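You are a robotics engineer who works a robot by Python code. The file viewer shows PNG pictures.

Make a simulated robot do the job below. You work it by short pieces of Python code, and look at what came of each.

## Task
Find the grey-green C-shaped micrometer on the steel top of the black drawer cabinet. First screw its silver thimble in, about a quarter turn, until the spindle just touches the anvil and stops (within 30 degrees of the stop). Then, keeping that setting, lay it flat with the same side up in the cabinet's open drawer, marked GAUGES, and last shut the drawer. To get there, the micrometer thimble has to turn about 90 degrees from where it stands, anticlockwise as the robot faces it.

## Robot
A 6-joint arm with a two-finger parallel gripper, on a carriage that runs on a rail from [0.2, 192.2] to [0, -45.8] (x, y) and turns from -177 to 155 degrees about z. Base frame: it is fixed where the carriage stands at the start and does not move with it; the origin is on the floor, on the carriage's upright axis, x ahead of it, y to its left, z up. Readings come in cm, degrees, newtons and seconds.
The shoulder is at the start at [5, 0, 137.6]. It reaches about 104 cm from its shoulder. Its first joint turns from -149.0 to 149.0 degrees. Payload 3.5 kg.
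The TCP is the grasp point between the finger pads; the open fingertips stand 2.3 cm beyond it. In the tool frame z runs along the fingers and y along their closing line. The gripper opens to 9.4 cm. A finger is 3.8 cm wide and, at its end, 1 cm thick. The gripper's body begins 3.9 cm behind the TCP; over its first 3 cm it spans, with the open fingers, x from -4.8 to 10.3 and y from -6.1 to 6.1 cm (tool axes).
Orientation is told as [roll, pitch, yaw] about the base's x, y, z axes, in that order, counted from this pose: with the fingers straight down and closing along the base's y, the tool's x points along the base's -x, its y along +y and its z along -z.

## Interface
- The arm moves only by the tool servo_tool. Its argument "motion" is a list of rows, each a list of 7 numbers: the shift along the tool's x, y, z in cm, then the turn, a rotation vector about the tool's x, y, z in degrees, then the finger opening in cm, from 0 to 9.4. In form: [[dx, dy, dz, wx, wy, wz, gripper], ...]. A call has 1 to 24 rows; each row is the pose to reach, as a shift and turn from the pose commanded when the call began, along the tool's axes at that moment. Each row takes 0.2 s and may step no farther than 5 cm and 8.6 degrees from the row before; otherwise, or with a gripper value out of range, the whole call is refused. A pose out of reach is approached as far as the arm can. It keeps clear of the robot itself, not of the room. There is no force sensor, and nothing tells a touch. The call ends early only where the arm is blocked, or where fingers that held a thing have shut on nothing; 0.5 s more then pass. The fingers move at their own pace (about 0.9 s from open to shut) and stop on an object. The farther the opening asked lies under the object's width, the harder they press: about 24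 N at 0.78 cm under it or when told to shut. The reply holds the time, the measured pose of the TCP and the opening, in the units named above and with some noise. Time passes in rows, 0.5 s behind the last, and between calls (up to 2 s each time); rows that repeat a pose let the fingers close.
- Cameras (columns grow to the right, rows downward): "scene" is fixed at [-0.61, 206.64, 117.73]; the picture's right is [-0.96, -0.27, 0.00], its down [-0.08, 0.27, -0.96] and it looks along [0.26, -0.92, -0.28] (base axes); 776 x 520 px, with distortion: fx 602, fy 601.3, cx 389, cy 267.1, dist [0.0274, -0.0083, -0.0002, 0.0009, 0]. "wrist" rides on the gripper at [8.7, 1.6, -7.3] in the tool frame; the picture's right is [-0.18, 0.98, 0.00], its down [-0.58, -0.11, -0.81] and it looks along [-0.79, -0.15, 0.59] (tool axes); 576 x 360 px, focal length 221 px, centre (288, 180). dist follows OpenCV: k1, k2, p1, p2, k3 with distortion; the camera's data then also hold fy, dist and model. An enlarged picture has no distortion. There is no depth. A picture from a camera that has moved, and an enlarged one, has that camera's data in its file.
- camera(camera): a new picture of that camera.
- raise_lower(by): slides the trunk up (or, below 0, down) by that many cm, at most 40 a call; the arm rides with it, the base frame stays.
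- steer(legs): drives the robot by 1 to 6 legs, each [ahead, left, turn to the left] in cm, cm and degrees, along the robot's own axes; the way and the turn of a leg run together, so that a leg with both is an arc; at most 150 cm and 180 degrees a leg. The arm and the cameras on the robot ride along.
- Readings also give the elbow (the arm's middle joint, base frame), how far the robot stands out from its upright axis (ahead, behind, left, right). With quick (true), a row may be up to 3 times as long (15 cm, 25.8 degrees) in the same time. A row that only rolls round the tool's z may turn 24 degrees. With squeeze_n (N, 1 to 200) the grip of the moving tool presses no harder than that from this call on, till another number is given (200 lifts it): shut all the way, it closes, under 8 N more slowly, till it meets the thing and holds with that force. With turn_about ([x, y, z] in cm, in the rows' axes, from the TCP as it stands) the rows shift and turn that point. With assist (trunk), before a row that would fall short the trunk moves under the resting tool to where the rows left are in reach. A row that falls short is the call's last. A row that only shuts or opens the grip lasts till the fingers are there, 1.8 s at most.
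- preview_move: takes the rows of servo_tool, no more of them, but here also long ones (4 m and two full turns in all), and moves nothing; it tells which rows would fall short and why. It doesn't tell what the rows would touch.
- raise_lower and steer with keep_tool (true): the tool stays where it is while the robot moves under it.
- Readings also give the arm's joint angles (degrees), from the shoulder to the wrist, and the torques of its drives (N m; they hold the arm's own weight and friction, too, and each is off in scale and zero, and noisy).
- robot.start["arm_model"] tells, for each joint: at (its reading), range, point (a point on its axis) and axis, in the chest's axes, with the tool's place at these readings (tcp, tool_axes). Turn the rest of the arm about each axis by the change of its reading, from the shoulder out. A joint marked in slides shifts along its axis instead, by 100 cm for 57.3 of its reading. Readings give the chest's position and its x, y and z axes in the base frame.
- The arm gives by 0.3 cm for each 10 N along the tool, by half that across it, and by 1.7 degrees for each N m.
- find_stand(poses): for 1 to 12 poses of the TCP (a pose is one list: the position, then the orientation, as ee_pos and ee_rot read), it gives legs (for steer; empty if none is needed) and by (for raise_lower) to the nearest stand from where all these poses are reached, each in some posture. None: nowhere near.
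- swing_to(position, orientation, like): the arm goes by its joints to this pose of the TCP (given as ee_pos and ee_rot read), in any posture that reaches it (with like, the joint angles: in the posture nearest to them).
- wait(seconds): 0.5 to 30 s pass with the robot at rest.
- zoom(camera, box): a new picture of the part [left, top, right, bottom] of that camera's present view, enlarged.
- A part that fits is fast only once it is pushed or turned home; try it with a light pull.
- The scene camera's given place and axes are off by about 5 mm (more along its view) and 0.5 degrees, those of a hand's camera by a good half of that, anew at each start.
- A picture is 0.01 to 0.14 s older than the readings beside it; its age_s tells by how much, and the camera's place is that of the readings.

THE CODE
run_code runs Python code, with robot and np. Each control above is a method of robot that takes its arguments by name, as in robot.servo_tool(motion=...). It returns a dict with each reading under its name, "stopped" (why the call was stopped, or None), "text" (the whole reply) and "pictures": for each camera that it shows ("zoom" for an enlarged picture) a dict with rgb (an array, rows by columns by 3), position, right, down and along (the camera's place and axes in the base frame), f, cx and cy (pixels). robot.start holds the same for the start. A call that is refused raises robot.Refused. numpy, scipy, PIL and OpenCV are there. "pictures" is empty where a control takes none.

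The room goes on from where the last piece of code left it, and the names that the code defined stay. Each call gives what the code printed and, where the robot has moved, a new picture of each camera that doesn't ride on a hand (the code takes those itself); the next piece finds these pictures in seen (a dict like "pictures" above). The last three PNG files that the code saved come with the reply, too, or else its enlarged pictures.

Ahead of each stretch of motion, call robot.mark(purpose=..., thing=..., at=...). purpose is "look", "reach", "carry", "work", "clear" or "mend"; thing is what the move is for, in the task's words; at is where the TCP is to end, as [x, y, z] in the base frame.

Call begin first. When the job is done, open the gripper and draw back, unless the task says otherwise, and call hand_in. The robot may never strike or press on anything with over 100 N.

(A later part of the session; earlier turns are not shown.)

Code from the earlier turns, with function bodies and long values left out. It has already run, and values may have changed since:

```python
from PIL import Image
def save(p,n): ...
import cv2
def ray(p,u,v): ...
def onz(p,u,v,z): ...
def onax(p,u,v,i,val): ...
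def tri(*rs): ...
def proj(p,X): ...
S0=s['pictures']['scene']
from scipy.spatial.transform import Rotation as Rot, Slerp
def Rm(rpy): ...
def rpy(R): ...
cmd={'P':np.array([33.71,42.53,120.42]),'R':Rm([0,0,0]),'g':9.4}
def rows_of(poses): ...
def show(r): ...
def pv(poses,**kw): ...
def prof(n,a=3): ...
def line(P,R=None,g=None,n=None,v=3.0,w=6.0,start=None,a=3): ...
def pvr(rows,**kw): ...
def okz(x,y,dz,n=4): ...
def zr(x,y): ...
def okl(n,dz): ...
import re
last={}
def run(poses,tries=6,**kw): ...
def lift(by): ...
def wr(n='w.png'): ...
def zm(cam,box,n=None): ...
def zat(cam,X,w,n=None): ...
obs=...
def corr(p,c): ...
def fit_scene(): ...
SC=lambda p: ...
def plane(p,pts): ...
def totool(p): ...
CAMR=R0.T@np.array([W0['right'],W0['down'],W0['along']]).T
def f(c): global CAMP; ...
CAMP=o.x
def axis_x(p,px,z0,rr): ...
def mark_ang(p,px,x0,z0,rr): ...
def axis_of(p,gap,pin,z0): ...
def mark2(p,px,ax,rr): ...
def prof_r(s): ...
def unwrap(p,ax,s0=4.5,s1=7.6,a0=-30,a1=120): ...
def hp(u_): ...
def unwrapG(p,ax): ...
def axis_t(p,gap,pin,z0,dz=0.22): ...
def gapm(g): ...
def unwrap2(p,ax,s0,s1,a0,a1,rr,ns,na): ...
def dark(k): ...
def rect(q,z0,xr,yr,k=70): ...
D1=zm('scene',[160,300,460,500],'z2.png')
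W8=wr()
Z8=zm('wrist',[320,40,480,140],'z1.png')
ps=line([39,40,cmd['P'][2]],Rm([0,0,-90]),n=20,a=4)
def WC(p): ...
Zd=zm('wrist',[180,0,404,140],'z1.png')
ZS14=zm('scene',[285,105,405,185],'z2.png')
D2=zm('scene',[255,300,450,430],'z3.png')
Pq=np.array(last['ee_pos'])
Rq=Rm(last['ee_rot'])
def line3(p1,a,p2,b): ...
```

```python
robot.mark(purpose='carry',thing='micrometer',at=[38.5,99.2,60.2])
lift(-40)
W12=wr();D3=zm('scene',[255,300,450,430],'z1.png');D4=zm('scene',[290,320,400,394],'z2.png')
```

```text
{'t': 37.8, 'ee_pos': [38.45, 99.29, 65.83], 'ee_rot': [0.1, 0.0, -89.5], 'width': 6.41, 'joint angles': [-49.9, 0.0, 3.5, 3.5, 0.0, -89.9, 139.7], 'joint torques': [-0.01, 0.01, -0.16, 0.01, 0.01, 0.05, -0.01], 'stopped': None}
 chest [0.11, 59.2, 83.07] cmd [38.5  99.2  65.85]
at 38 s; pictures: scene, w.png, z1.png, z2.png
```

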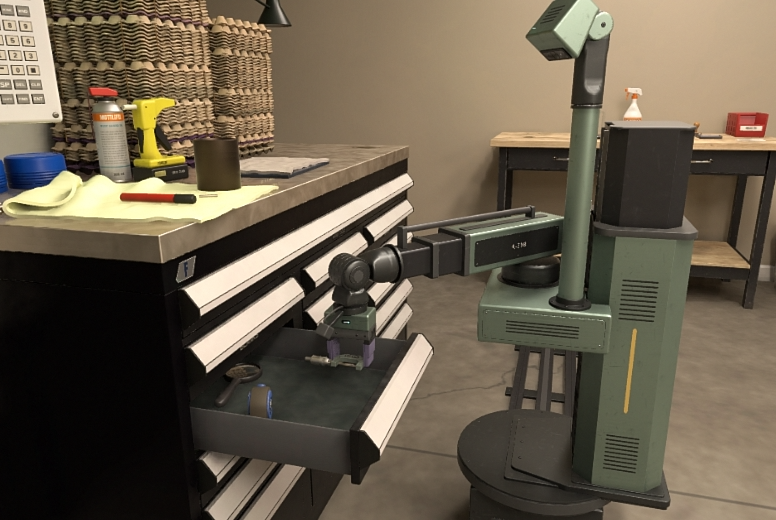

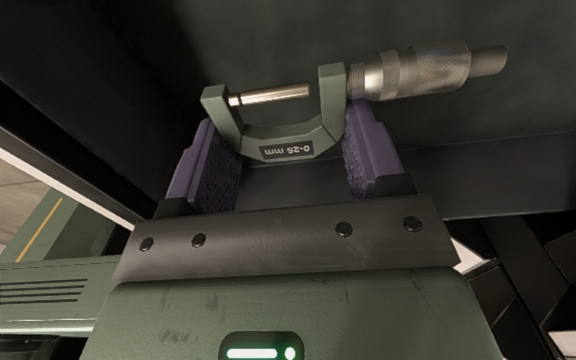

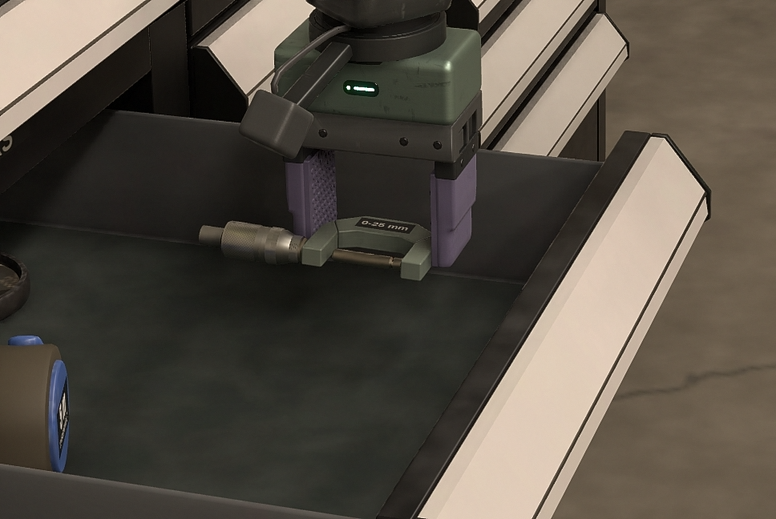

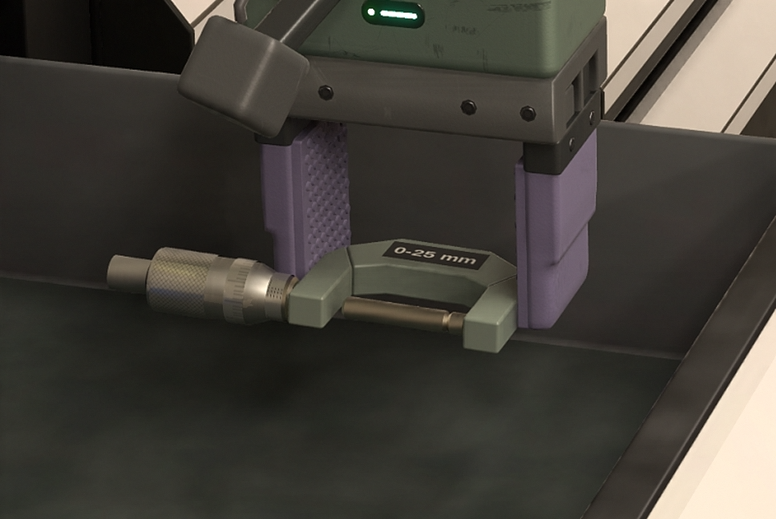

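```python
Ze=zm('wrist',[224,60,576,280]);Image.fromarray((255*(Ze['rgb']/255.)**0.55).astype(np.uint8)).resize((1152,720),Image.BICUBIC).save('z1.png')
Image.fromarray((255*(Zd['rgb']/255.)**0.55).astype(np.uint8)).resize((1152,720),Image.BICUBIC).save('z2.png')
Pq2=np.array(last['ee_pos']);Rq2=Rm(last['ee_rot'])
for t,px in (([1.9,-3.3,2.3],(518,327)),([1.9,-4.2,2.3],(547,329)),([-1.9,-4.2,2.3],(588,275))):
    X=Pq2+Rq2@np.array(t); print(X,proj(SC(D4),X),px)
```

```text
[ 35.14 101.16  63.52] [506.41 339.41] (518, 327)
[ 34.24 101.15  63.52] [536.12 343.1 ] (547, 329)
[34.27 97.35 63.52] [574.93 288.18] (588, 275)
at 38 s; pictures: z1.png, z2.png
```

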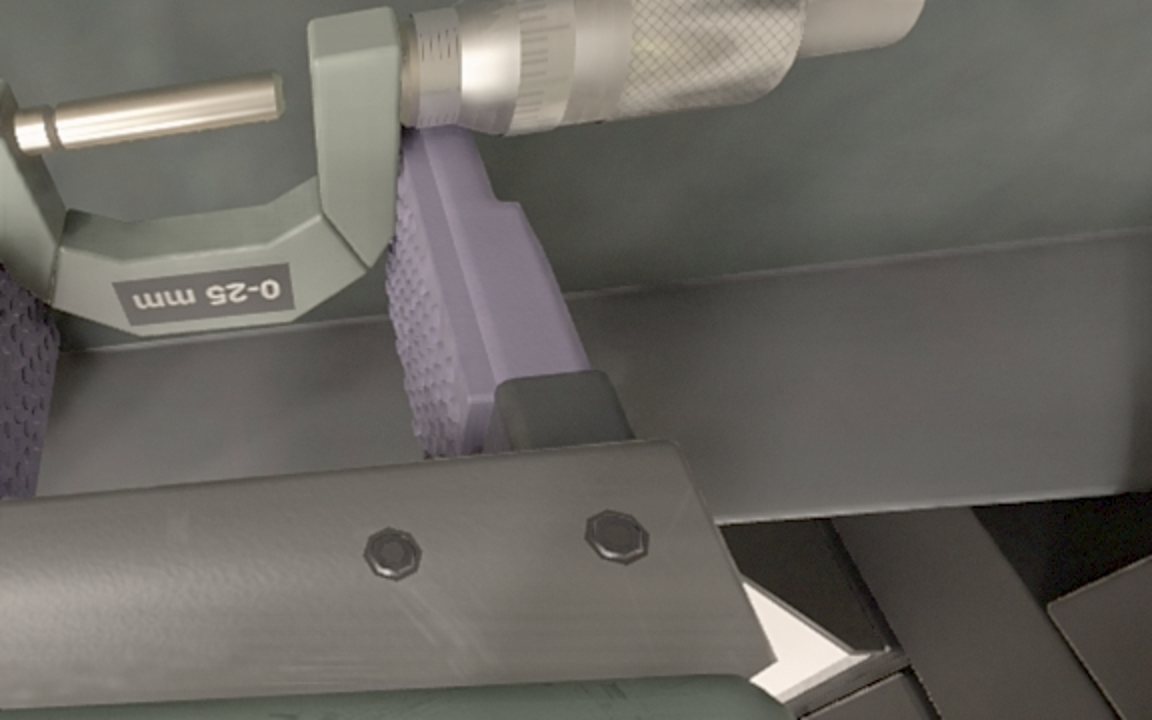

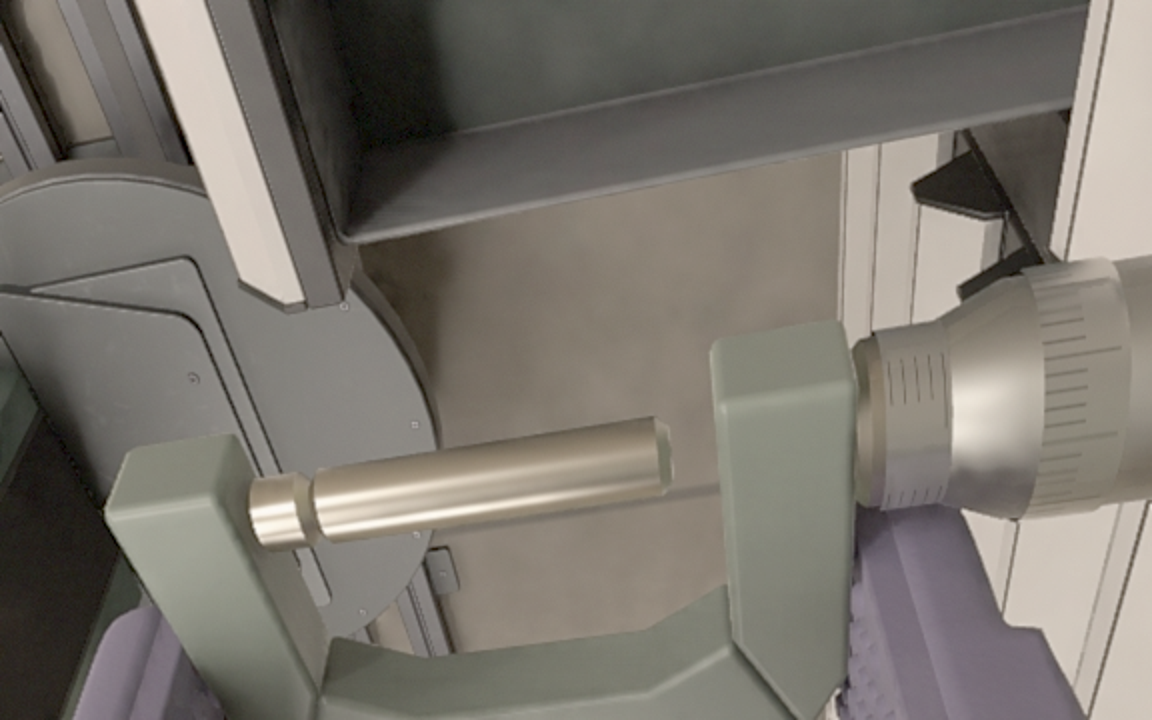

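```python
h=lambda L:[(a/2,b/2) for a,b in L]
print('floor',line3(WC(Zd),h([(470,129),(1080,5)]),WC(Ze),h([(62,348),(570,293),(1140,227)])))
print('wall top',line3(WC(Zd),h([(356,238),(1068,103)]),WC(Ze),h([(720,523),(1140,490)])))
print('floor raw',line3(Zd,h([(470,129),(1080,5)]),Ze,h([(62,348),(570,293),(1140,227)])))
print('shut handle nose',tri(ray(WC(Zd),456,96),ray(WC(Ze),524,304)))
print('top drawer handle nose',line3(WC(Zd),h([(1087,10),(1053,250)]),SC(S0),[(197,306),(412,181)]))
def line3y(p1,a,p2,b,y=100):
    n1=plane(p1,a);n2=plane(p2,b);return np.linalg.solve(np.array([n1,n2,[0,1,0]]),[n1@p1['position'],n2@p2['position'],y])
print(line3y(WC(Zd),h([(1087,10),(1053,250)]),SC(S0),[(198,307),(413,181)]))
```

```text
floor (array([40.  , 89.76, 57.23]), array([ 1.  , -0.  ,  0.01]))
wall top (array([40.  , 89.51, 65.28]), array([-1.  ,  0.01,  0.01]))
floor raw (array([40.  , 89.88, 57.11]), array([ 1.  , -0.  ,  0.01]))
shut handle nose (array([51.3 , 90.68, 68.86]), [2.44, 2.44])
top drawer handle nose (array([ 40.  , 407.09,  92.69]), array([ 0.03, -1.  , -0.02]))
[ 48.51 100.    87.48]
at 38 s; pictures: none, as the robot has not moved
```

```python
Z12=zm('wrist',[190,20,526,230])
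robot.mark(purpose='carry',thing='micrometer',at=[38.5,99.2,59.85])
lift(-6.0)
Z13=zm('wrist',[190,20,526,230]);D5=zm('scene',[290,342,400,416],'z2.png')
br=lambda a:(255*(a/255.)**0.6).astype(np.uint8)
Image.fromarray(np.hstack([br(Z12['rgb']),br(Z13['rgb'])])).save('z1.png')
g1,g2=[cv2.cvtColor(p['rgb'],cv2.COLOR_RGB2GRAY).astype(np.float32) for p in (Z12,Z13)]
for nm,(x0,y0,x1,y1) in (('label',(105,195,220,245)),('knurl',(390,40,470,115)),('anvil',(20,105,120,160))):
    print(nm,cv2.phaseCorrelate(g1[y0:y1,x0:x1].copy(),g2[y0:y1,x0:x1].copy(),cv2.createHanningWindow((x1-x0,y1-y0),cv2.CV_32F)))
```

```text
{'t': 38.9, 'ee_pos': [38.41, 99.2, 59.84], 'ee_rot': [0.1, 0.1, -89.5], 'width': 6.37, 'joint angles': [-49.9, 0.0, 3.5, 3.5, 0.0, -89.9, 139.7], 'joint torques': [-0.16, 0.02, 0.81, 0.5, -0.06, 0.11, 0.0], 'stopped': None}
 chest [0.07, 59.18, 77.07] cmd [38.5  99.2  59.85]
label ((0.12143228971629583, 0.14938260780408186), 0.9378335879643758)
knurl ((-0.4320887943946232, 0.32496093319822705), 0.20160825030008953)
anvil ((0.03308305608238982, 0.001515218074825242), 0.9246045014063518)
at 39 s; pictures: scene, z2.png, z1.png
```

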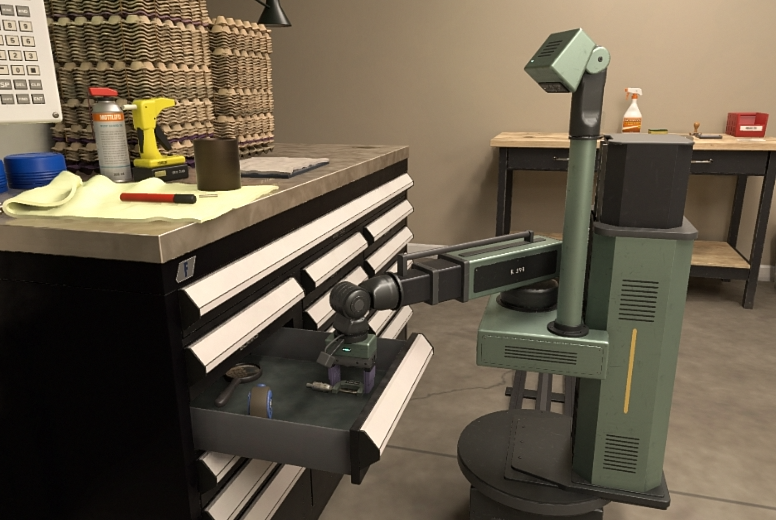

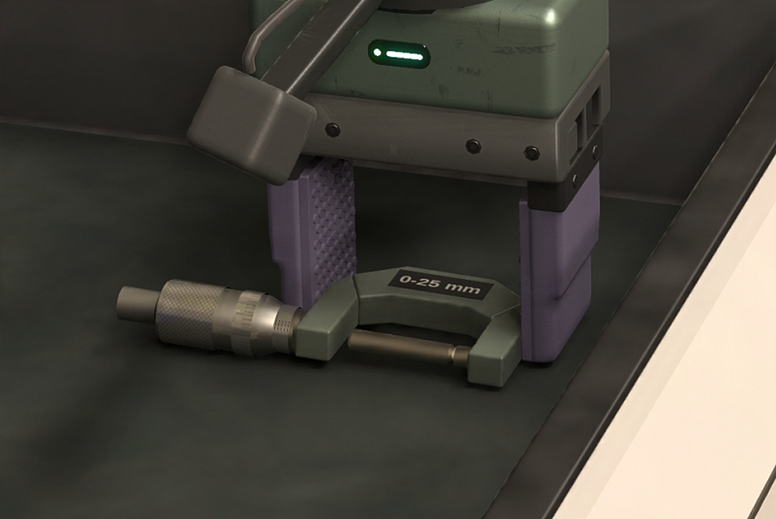

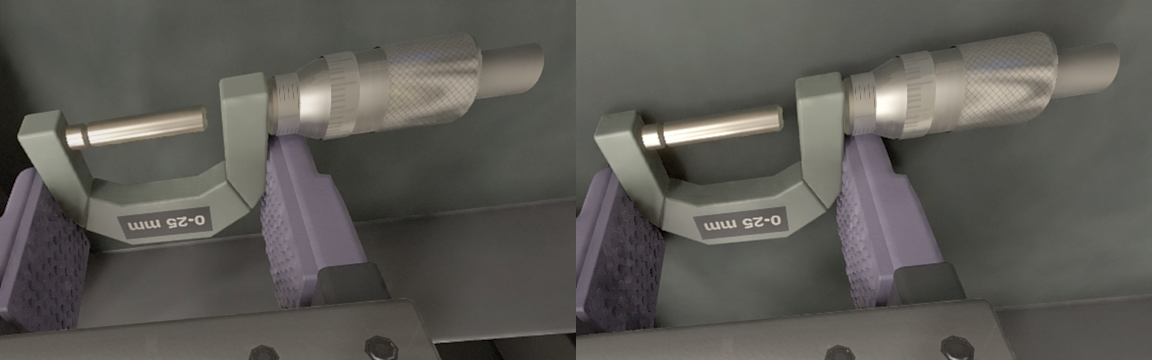

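```python
robot.mark(purpose='clear',thing='micrometer',at=[38.5,99.2,71.0])
run([(cmd['P'],cmd['R'],7.8)])
Z14=zm('wrist',[320,40,480,140]);W14=wr(None)
Image.fromarray(np.vstack([np.hstack([br(Z8['rgb']),br(Z14['rgb'])]),np.hstack([br(W8['rgb']),br(W14['rgb'])])])).save('z1.png')
if last['width']>7.3: lift(11.2)
D6=zm('scene',[290,342,400,416],'z2.png');W15=wr()
```

```text
{'t': 39.6, 'ee_pos': [38.36, 99.18, 59.85], 'ee_rot': [0.1, 0.1, -89.5], 'width': 7.77, 'joint angles': [-50.0, 0.0, 3.5, 3.5, 0.0, -89.9, 139.7], 'joint torques': [0.03, 0.02, -0.25, 0.0, 0.01, 0.07, -0.01], 'stopped': None}
 cmd [38.5  99.2  59.85] [  0.    0.  -89.8]
{'t': 41.5, 'ee_pos': [38.56, 99.3, 71.01], 'ee_rot': [0.1, 0.1, -89.5], 'width': 7.77, 'joint angles': [-49.9, 0.0, 3.5, 3.5, 0.0, -89.9, 139.7], 'joint torques': [-0.08, 0.03, -0.11, -0.04, 0.01, 0.03, -0.01], 'stopped': None}
 chest [0.19, 59.16, 88.25] cmd [38.5  99.2  71.05]
at 41 s; pictures: scene, z1.png, z2.png, w.png
```

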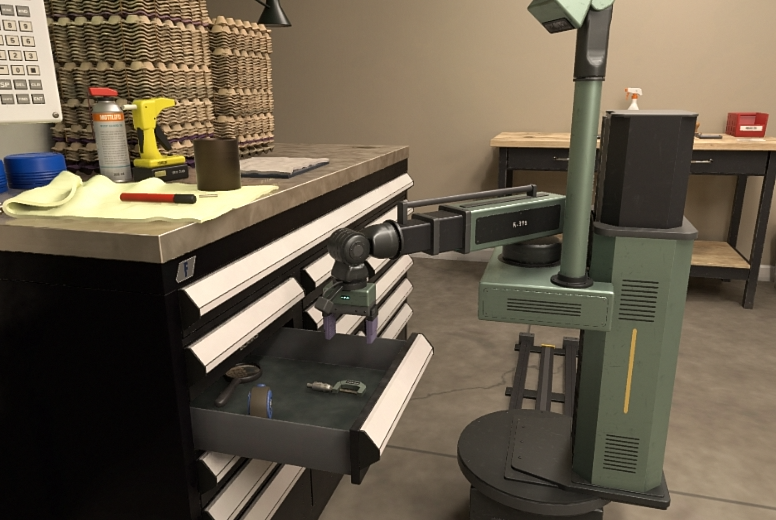

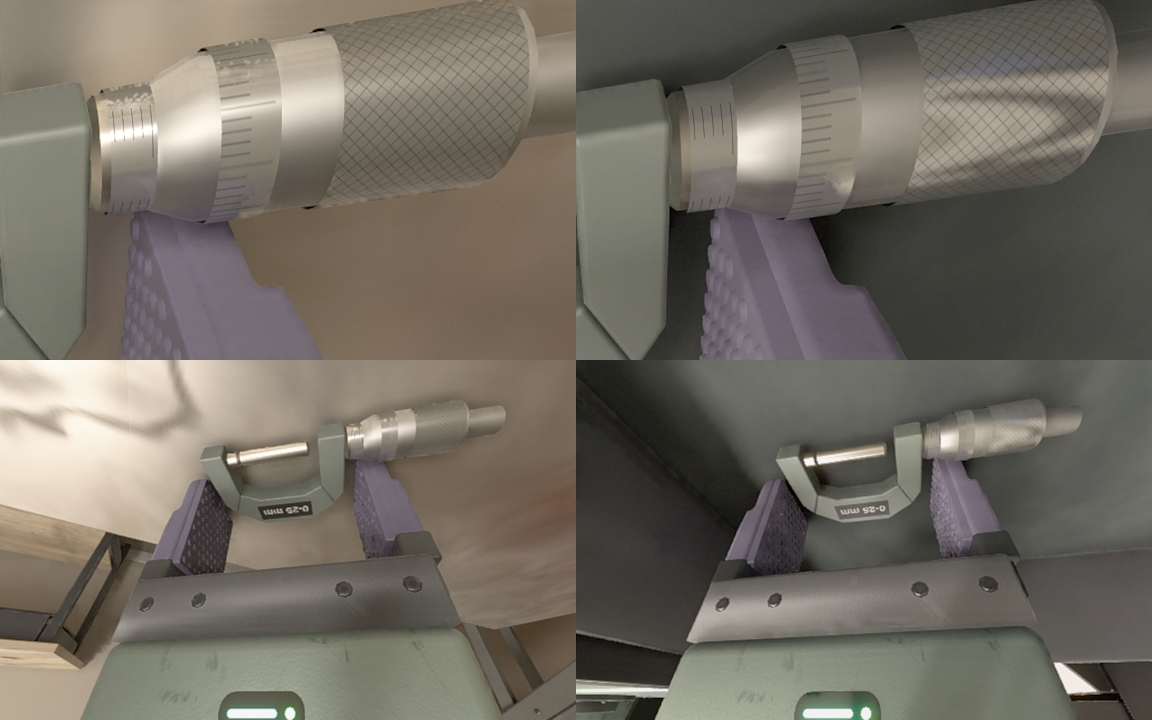

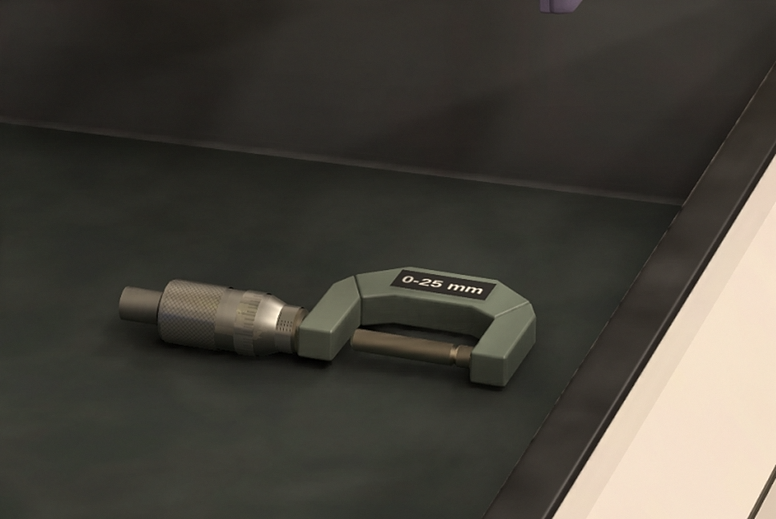

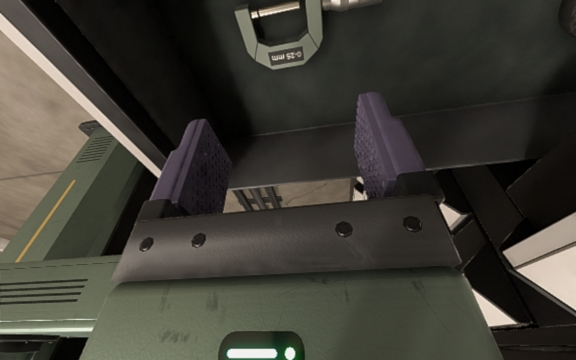

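```python
def wline(W1,R1,g,n,a=3):
    W0_=cmd['P']-17.2*cmd['R'][:,2];W1=np.array([W1[0],W1[1],W0_[2]])
    return [(W+17.2*R[:,2],R,gg) for W,R,gg in line(W1,R1,g,n=n,a=a,start=(W0_,cmd['R'],cmd['g']))]
Rp=Rm([0,-60,0]);print(Rp)
ps=wline([3.2,107.5],Rp,0.0,16)
print(pv(ps))
for P,R,g in ps[::3]:
    print(P,'lowest tip',min((P+R@np.array([sx*1.9,sy*(g/2+1),2.3]))[2] for sx in(-1,1) for sy in (-1,1)).round(1),'cam',P+R@CAMP)
```

```text
[[-0.5   0.    0.87]
 [ 0.    1.    0.  ]
 [-0.87  0.   -0.5 ]]
every row is in reach
[38.23 99.13 71.05] lowest tip 68.7 cam [ 39.72 107.82  78.35]
[34.72 98.52 71.47] lowest tip 68.3 cam [ 32.89 108.15  77.39]
[30.62 99.04 73.  ] lowest tip 69.5 cam [ 24.78 108.29  76.39]
[ 26.32 101.24  75.39] lowest tip 72.0 cam [ 17.41 108.42  75.8 ]
[ 21.17 105.07  78.22] lowest tip 75.2 cam [ 10.65 108.84  75.74]
[ 18.1  107.5   79.65] lowest tip 76.9 cam [  7.42 109.25  75.9 ]
at 41 s; pictures: scene
```

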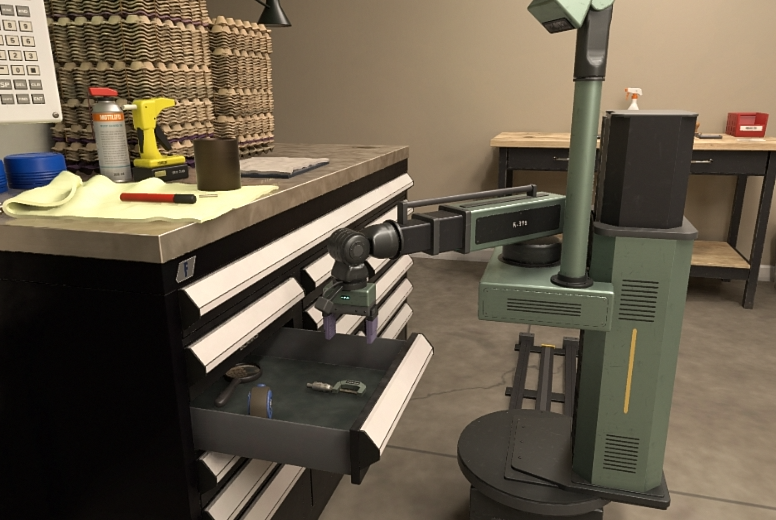

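```python
def run(poses,tries=8,**kw):
    poses=list(poses)
    while poses:
        part=poses[:24]
        r=robot.servo_tool(motion=rows_of(part),**kw); last.update(r)
        m=re.search(r'row (\d+): .*?short by ([\d.]+) cm and ([\d.]+) deg',r['text'])
        show(r)
        if r['stopped']:
            print('STOPPED',r['text']); cmd['P']=np.array(r['ee_pos'],float);cmd['R']=Rm(r['ee_rot']); return r
        if m:
            k=int(m.group(1));sh=float(m.group(2))
            A=(cmd['P'],cmd['R'],cmd['g']) if k==1 else part[k-2];B=part[k-1]
            L=np.linalg.norm(B[0]-A[0]); f=0 if L<1e-6 else float(np.clip(1-np.sqrt(max(0,sh**2-0.07))/L,0,1))
            rv=Rot.from_matrix(B[1]@A[1].T).as_rotvec()
            if np.degrees(np.linalg.norm(rv))>3:
                f=float(np.clip(Rot.from_matrix(Rm(r['ee_rot'])@A[1].T).as_rotvec()@rv/(rv@rv),0,1))
            f0=f;f=round(f*4)/4
            cmd['P']=A[0]+(B[0]-A[0])*f;cmd['R']=Rot.from_rotvec(rv*f).as_matrix()@A[1];cmd['g']=B[2]
            print(' short:',m.group(0),'f',round(f0,2),'cmd',cmd['P'],rpy(cmd['R']))
            poses=poses[k-1:];tries-=1
            if tries<=0: print('GAVE UP');return r
        else:
            cmd['P'],cmd['R'],cmd['g']=np.array(part[-1][0],float),part[-1][1],part[-1][2]
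            poses=poses[24:]
    print(' cmd',cmd['P'],rpy(cmd['R']))
    return r
robot.mark(purpose='reach',thing='GAUGES drawer',at=[18.1,107.5,63.65])
run(ps)
W16=wr('z1.png')
if np.linalg.norm(np.array(last['ee_pos'])-ps[-1][0])<0.8:
    lift(-16.0)
W17=wr();D7=zm('scene',[330,300,540,500],'z2.png')
```

```text
{'t': 45.2, 'ee_pos': [18.09, 107.56, 79.81], 'ee_rot': [0.1, -60.0, 0.1], 'width': 0.0, 'joint angles': [-92.0, 0.0, 2.4, 2.4, -60.0, -91.8, 91.1], 'joint torques': [-0.5, 0.05, 0.5, 0.28, -0.66, -0.02, -0.04], 'stopped': None}
 cmd [ 18.1  107.5   79.65] [ -0. -60.   0.]
{'t': 47.3, 'ee_pos': [17.98, 107.44, 63.72], 'ee_rot': [0.1, -60.1, 0.2], 'width': 0.0, 'joint angles': [-92.1, 0.0, 2.4, 2.4, -60.1, -91.9, 91.1], 'joint torques': [0.02, 0.02, -0.37, -0.12, -0.62, -0.02, 0.0], 'stopped': None}
 chest [-0.05, 59.21, 72.23] cmd [ 18.1  107.5   63.65]
at 47 s; pictures: scene, z1.png, w.png, z2.png
```

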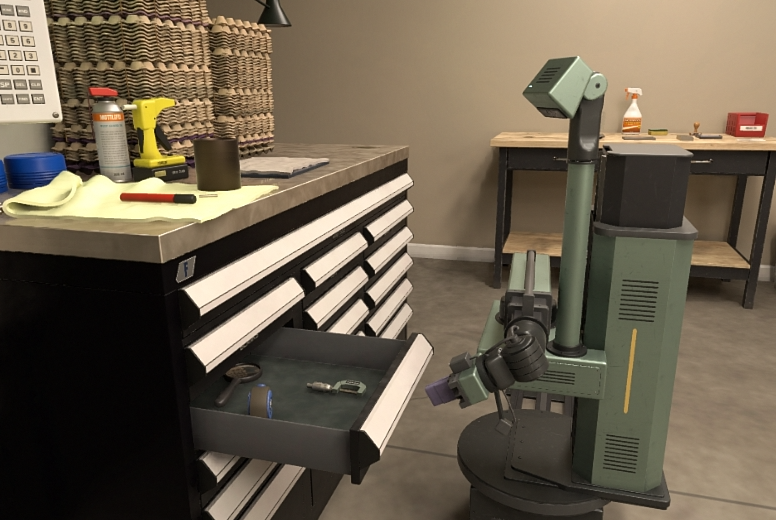

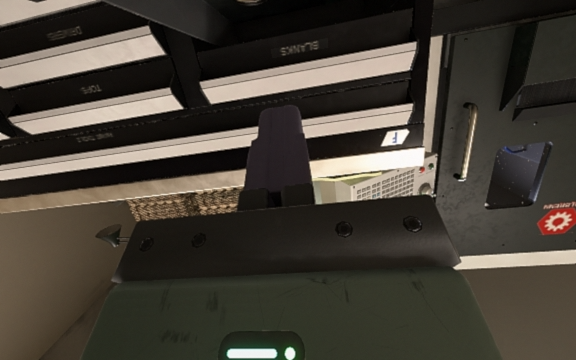

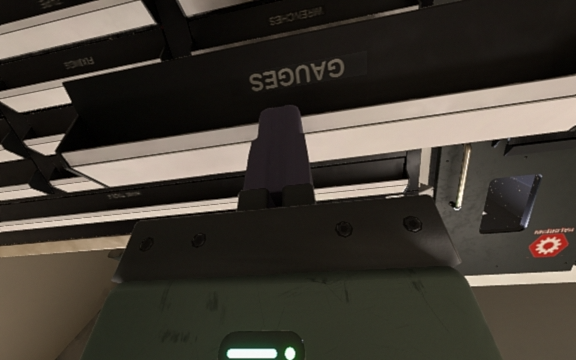

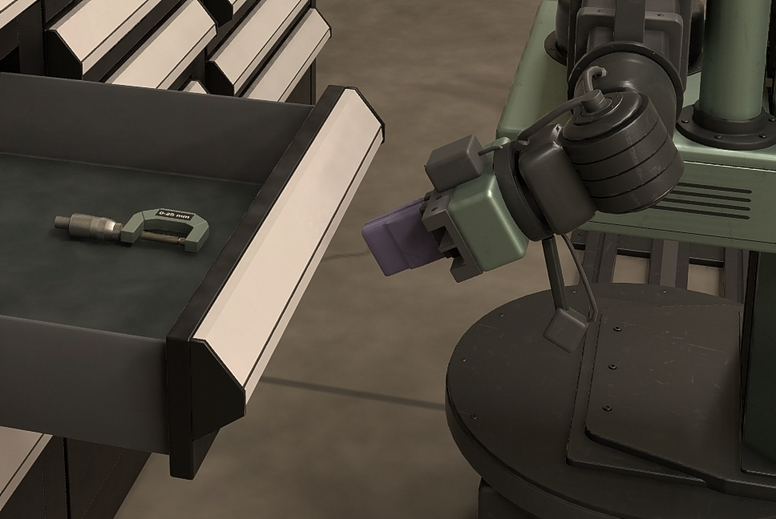

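```python
obs+=[(ZS14,Pq+Rq@np.array(t),px) for t,px in (([1.9,-3.3,2.3],(483,421)),([1.9,-4.2,2.3],(516,421)),([-1.9,-4.2,2.3],(551,405)))]
obs+=[(D4,Pq2+Rq2@np.array(t),px) for t,px in (([1.9,-3.3,2.3],(518,327)),([1.9,-4.2,2.3],(547,329)),([-1.9,-4.2,2.3],(588,275)))]
cS=fit_scene()
print('open nose top',line3y(WC(W17),[(63,154),(570,96)],SC(D7),[(245,390),(383,125)],107))
print('open nose line2',line3y(WC(W17),[(71,165),(570,106)],SC(D7),[(245,390),(383,125)],107))
print('open nose far',tri(ray(WC(Zd),121,143),ray(SC(D2),711,194)))
print('BLANKS nose near',tri(ray(WC(W16),416,50),ray(SC(D1),117,175)),'far',tri(ray(WC(W16),203,89),ray(SC(S0),304,291)))
Image.fromarray(br(W16['rgb'][0:140,170:450])).resize((1120,560),Image.BICUBIC).save('z1.png')
D8=zm('scene',[170,265,335,385],'z2.png');Z17=zm('wrist',[20,70,228,200]);Image.fromarray(br(Z17['rgb'])).save('z3.png')
```

```text
[ 0.24 -0.26  0.03 -0.4   0.93 -0.13] [-0.34  0.42  1.53  0.29 -0.71  0.11 -0.09 -0.74 -0.04 -1.07 -0.64 -0.17
  0.84  0.06 -0.26  0.4   1.26  0.42 -0.27 -0.2  -0.07  0.36 -1.16  0.27
  0.6  -0.66  0.07 -0.67  1.55 -0.22]
open nose top [ 23.65 107.    62.88]
open nose line2 [ 23.31 107.    63.63]
open nose far (array([23.28, 87.86, 63.21]), [0.05, 0.05])
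BLANKS nose near (array([ 53.62, 128.17,  73.78]), [0.12, 0.12]) far (array([53.51, 88.1 , 73.9 ]), [0.02, 0.02])
at 47 s; pictures: z1.png, z2.png, z3.png
```

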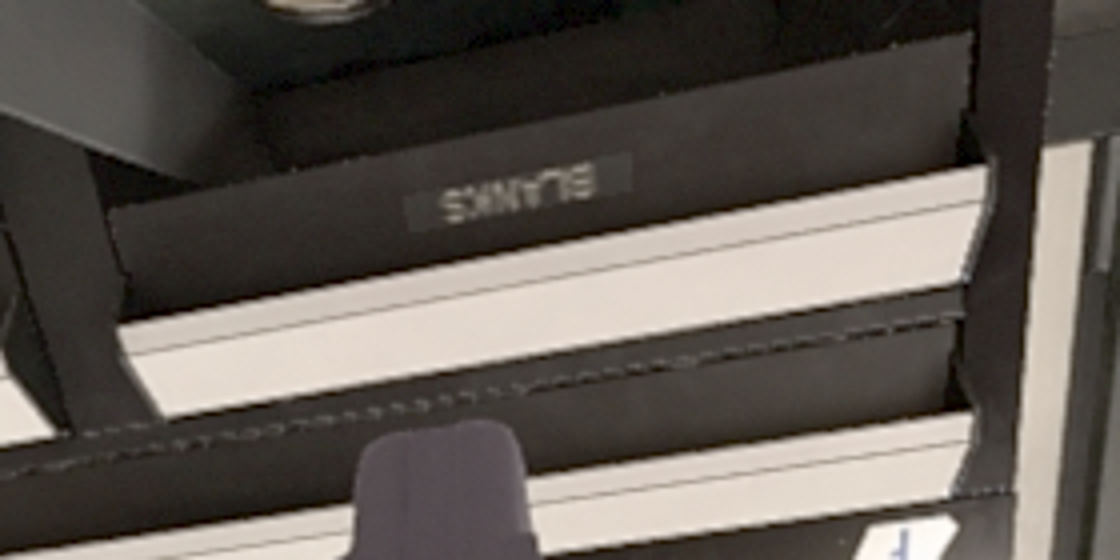

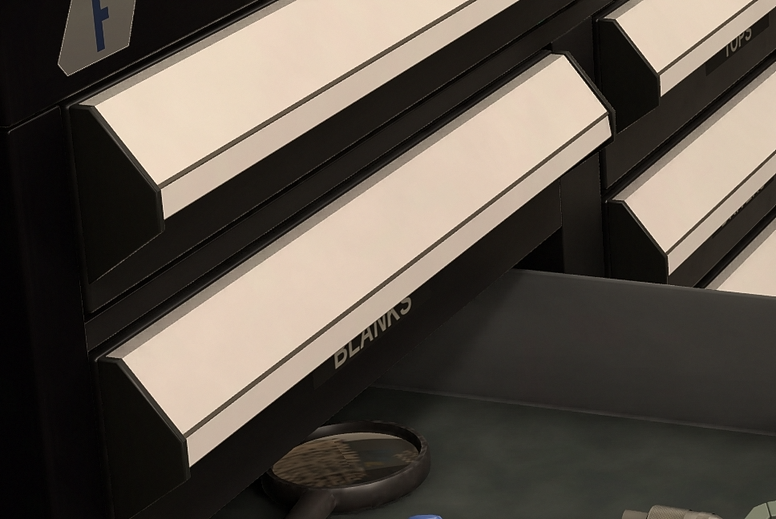

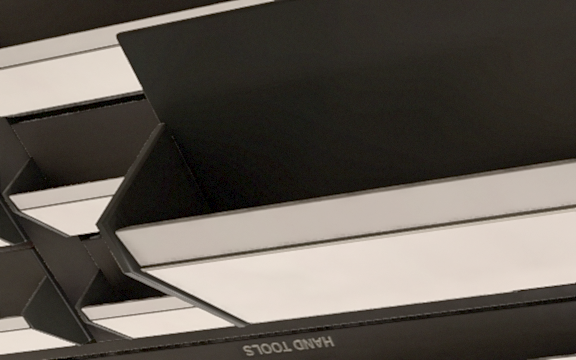

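```python
robot.mark(purpose='work',thing='GAUGES drawer',at=[51,107.5,63.65])
ps=line([49.4,107.5,cmd['P'][2]],n=24,a=5)
run(ps)
W18=wr();D9=zm('scene',[160,310,400,500],'z2.png')
```

```text
{'t': 52.4, 'ee_pos': [49.18, 107.65, 63.86], 'ee_rot': [-0.2, -60.1, 0.1], 'width': 0.0, 'joint angles': [-58.6, 0.0, 4.8, 4.8, -56.2, -63.4, 73.2], 'joint torques': [0.5, 0.03, 6.03, 5.63, -0.58, 0.73, -0.03], 'stopped': None}
 cmd [ 49.4  107.5   63.65] [ -0. -60.   0.]
at 52 s; pictures: scene, w.png, z2.png
```

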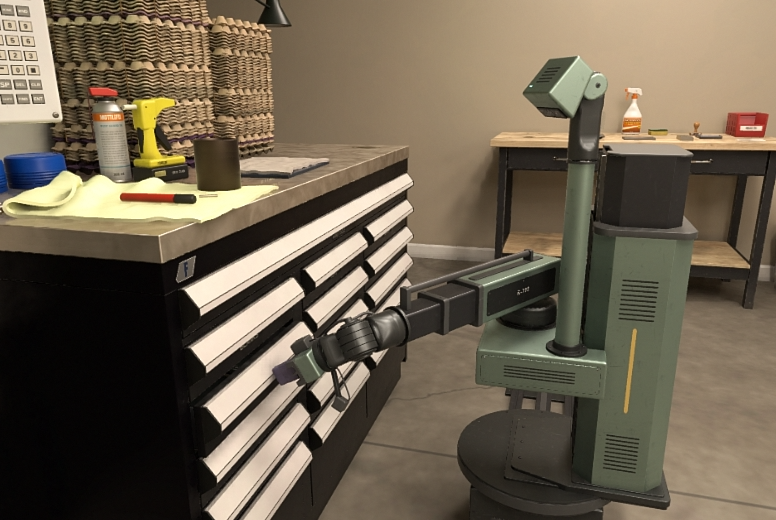

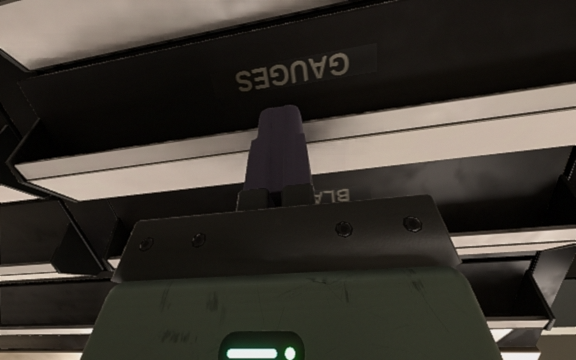

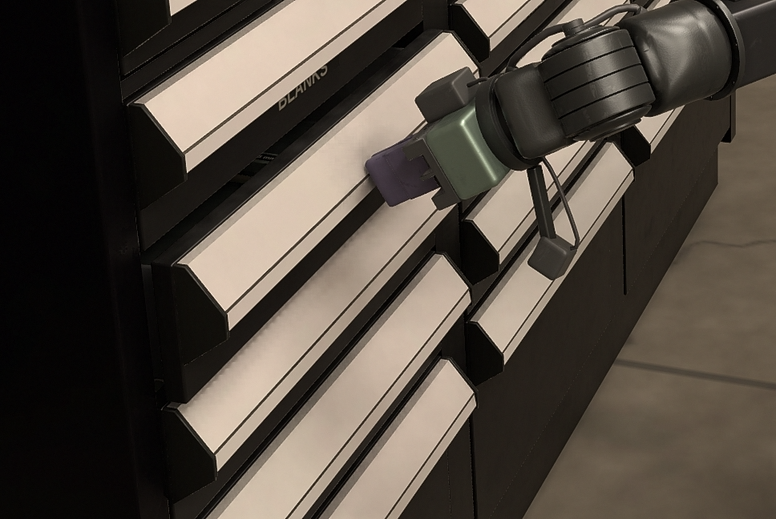

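```python
for nm,px in (('BLANKS',(184,153)),('GAUGES',(227,315)),('below',(215,455))): print(nm,onax(SC(D9),*px,1,128.1))
print('open',onax(SC(D7),245,390,1,128.1))
```

```text
BLANKS [ 53.63 128.1   73.83]
GAUGES [ 51.71 128.1   63.05]
below [ 53.57 128.1   52.59]
open [ 23.52 128.1   63.12]
at 52 s; pictures: none, as the robot has not moved
```

```python
robot.mark(purpose='work',thing='GAUGES drawer',at=[51.45,107.5,63.65])
run(line([51.45,107.5,cmd['P'][2]],n=5,a=2))
W19=wr();D10=zm('scene',[160,310,400,500],'z2.png')
```

```text
{'t': 53.5, 'ee_pos': [51.16, 107.71, 63.75], 'ee_rot': [0.2, -60.1, 0.1], 'width': 0.0, 'joint angles': [-57.0, 0.0, 5.0, 5.0, -55.6, -61.9, 72.2], 'joint torques': [3.38, 0.02, 6.62, 6.78, -0.97, 0.64, -0.04], 'stopped': None}
 cmd [ 51.45 107.5   63.65] [ -0. -60.   0.]
at 54 s; pictures: scene, w.png, z2.png
```

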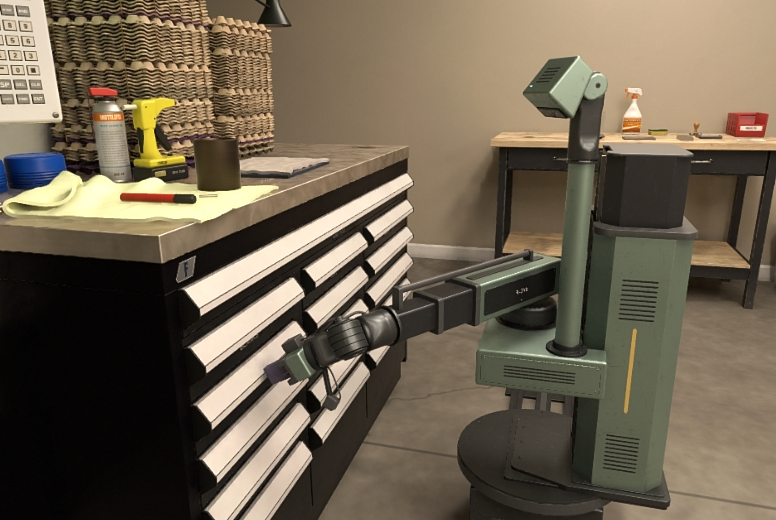

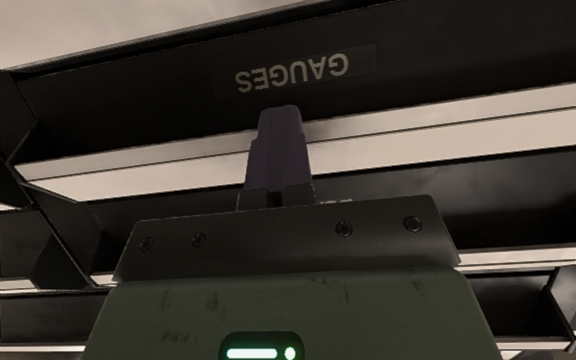

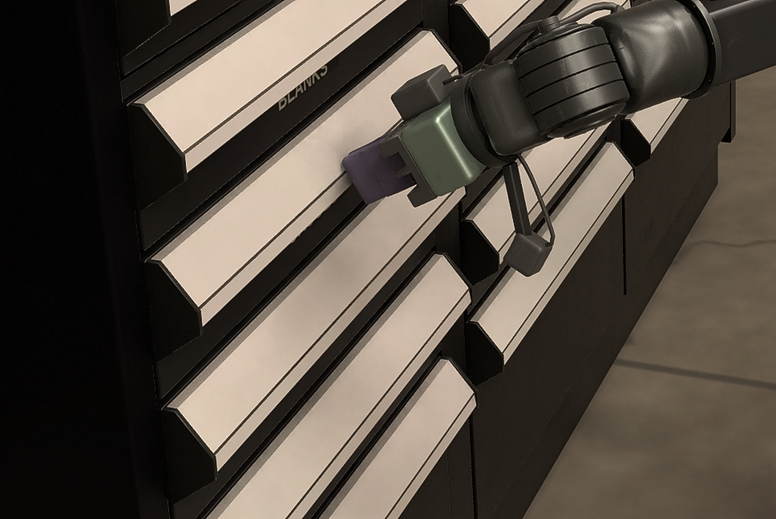

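```python
xg=onax(SC(D10),199,310,1,128.1);print(xg)
if xg[0]>53.4:
    robot.mark(purpose='clear',thing='GAUGES drawer',at=[34,107.5,63.65])
    ps=line([34,107.5,cmd['P'][2]],n=8,a=3)
    ps=[(p,R,0.0 if i<2 else min(9.4,9.4*(i-1)/4)) for i,(p,R,g) in enumerate(ps)]
    run(ps)
W20=wr();D11=zm('scene',[160,310,400,500],'z2.png')
S9=robot.camera(camera='scene')['pictures']['scene']
Image.fromarray(np.vstack([S0['rgb'][60:270,:430],S9['rgb'][60:270,:430]])).save('z1.png')
```

```text
[ 53.68 128.1   63.08]
{'t': 55.5, 'ee_pos': [33.91, 107.63, 63.72], 'ee_rot': [-0.1, -60.2, 0.3], 'width': 9.35, 'joint angles': [-73.7, 0.0, 3.0, 3.0, -59.1, -75.9, 81.7], 'joint torques': [0.12, 0.03, 0.07, 0.17, -0.59, 0.09, -0.03], 'stopped': None}
 cmd [ 34.   107.5   63.65] [ -0. -60.   0.]
at 56 s; pictures: scene, w.png, z2.png, z1.png
```

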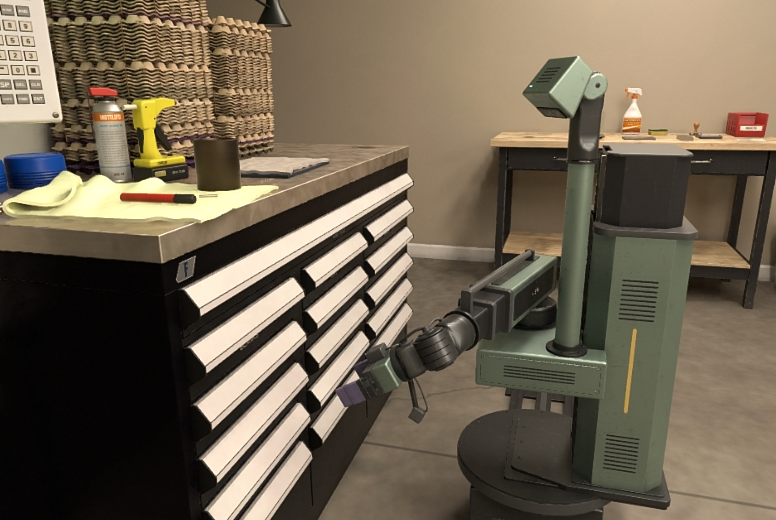

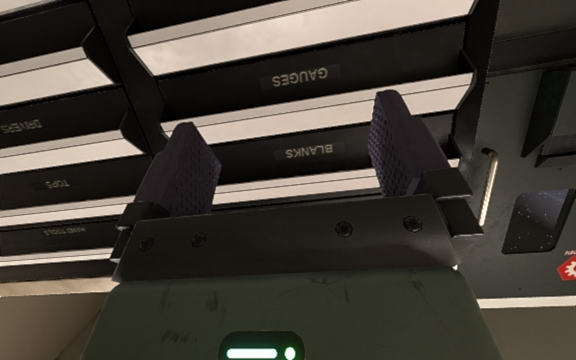

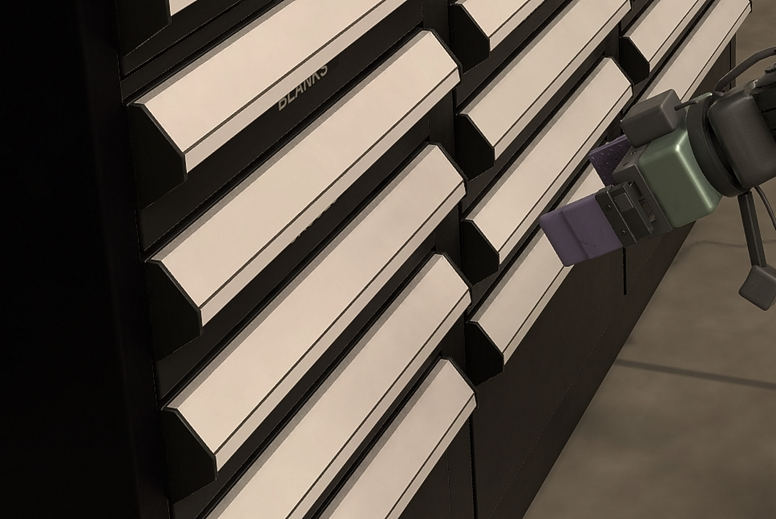

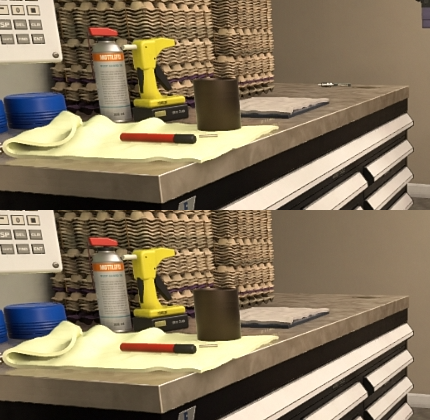

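Request:
hand_in()

```text
Handed in.
```

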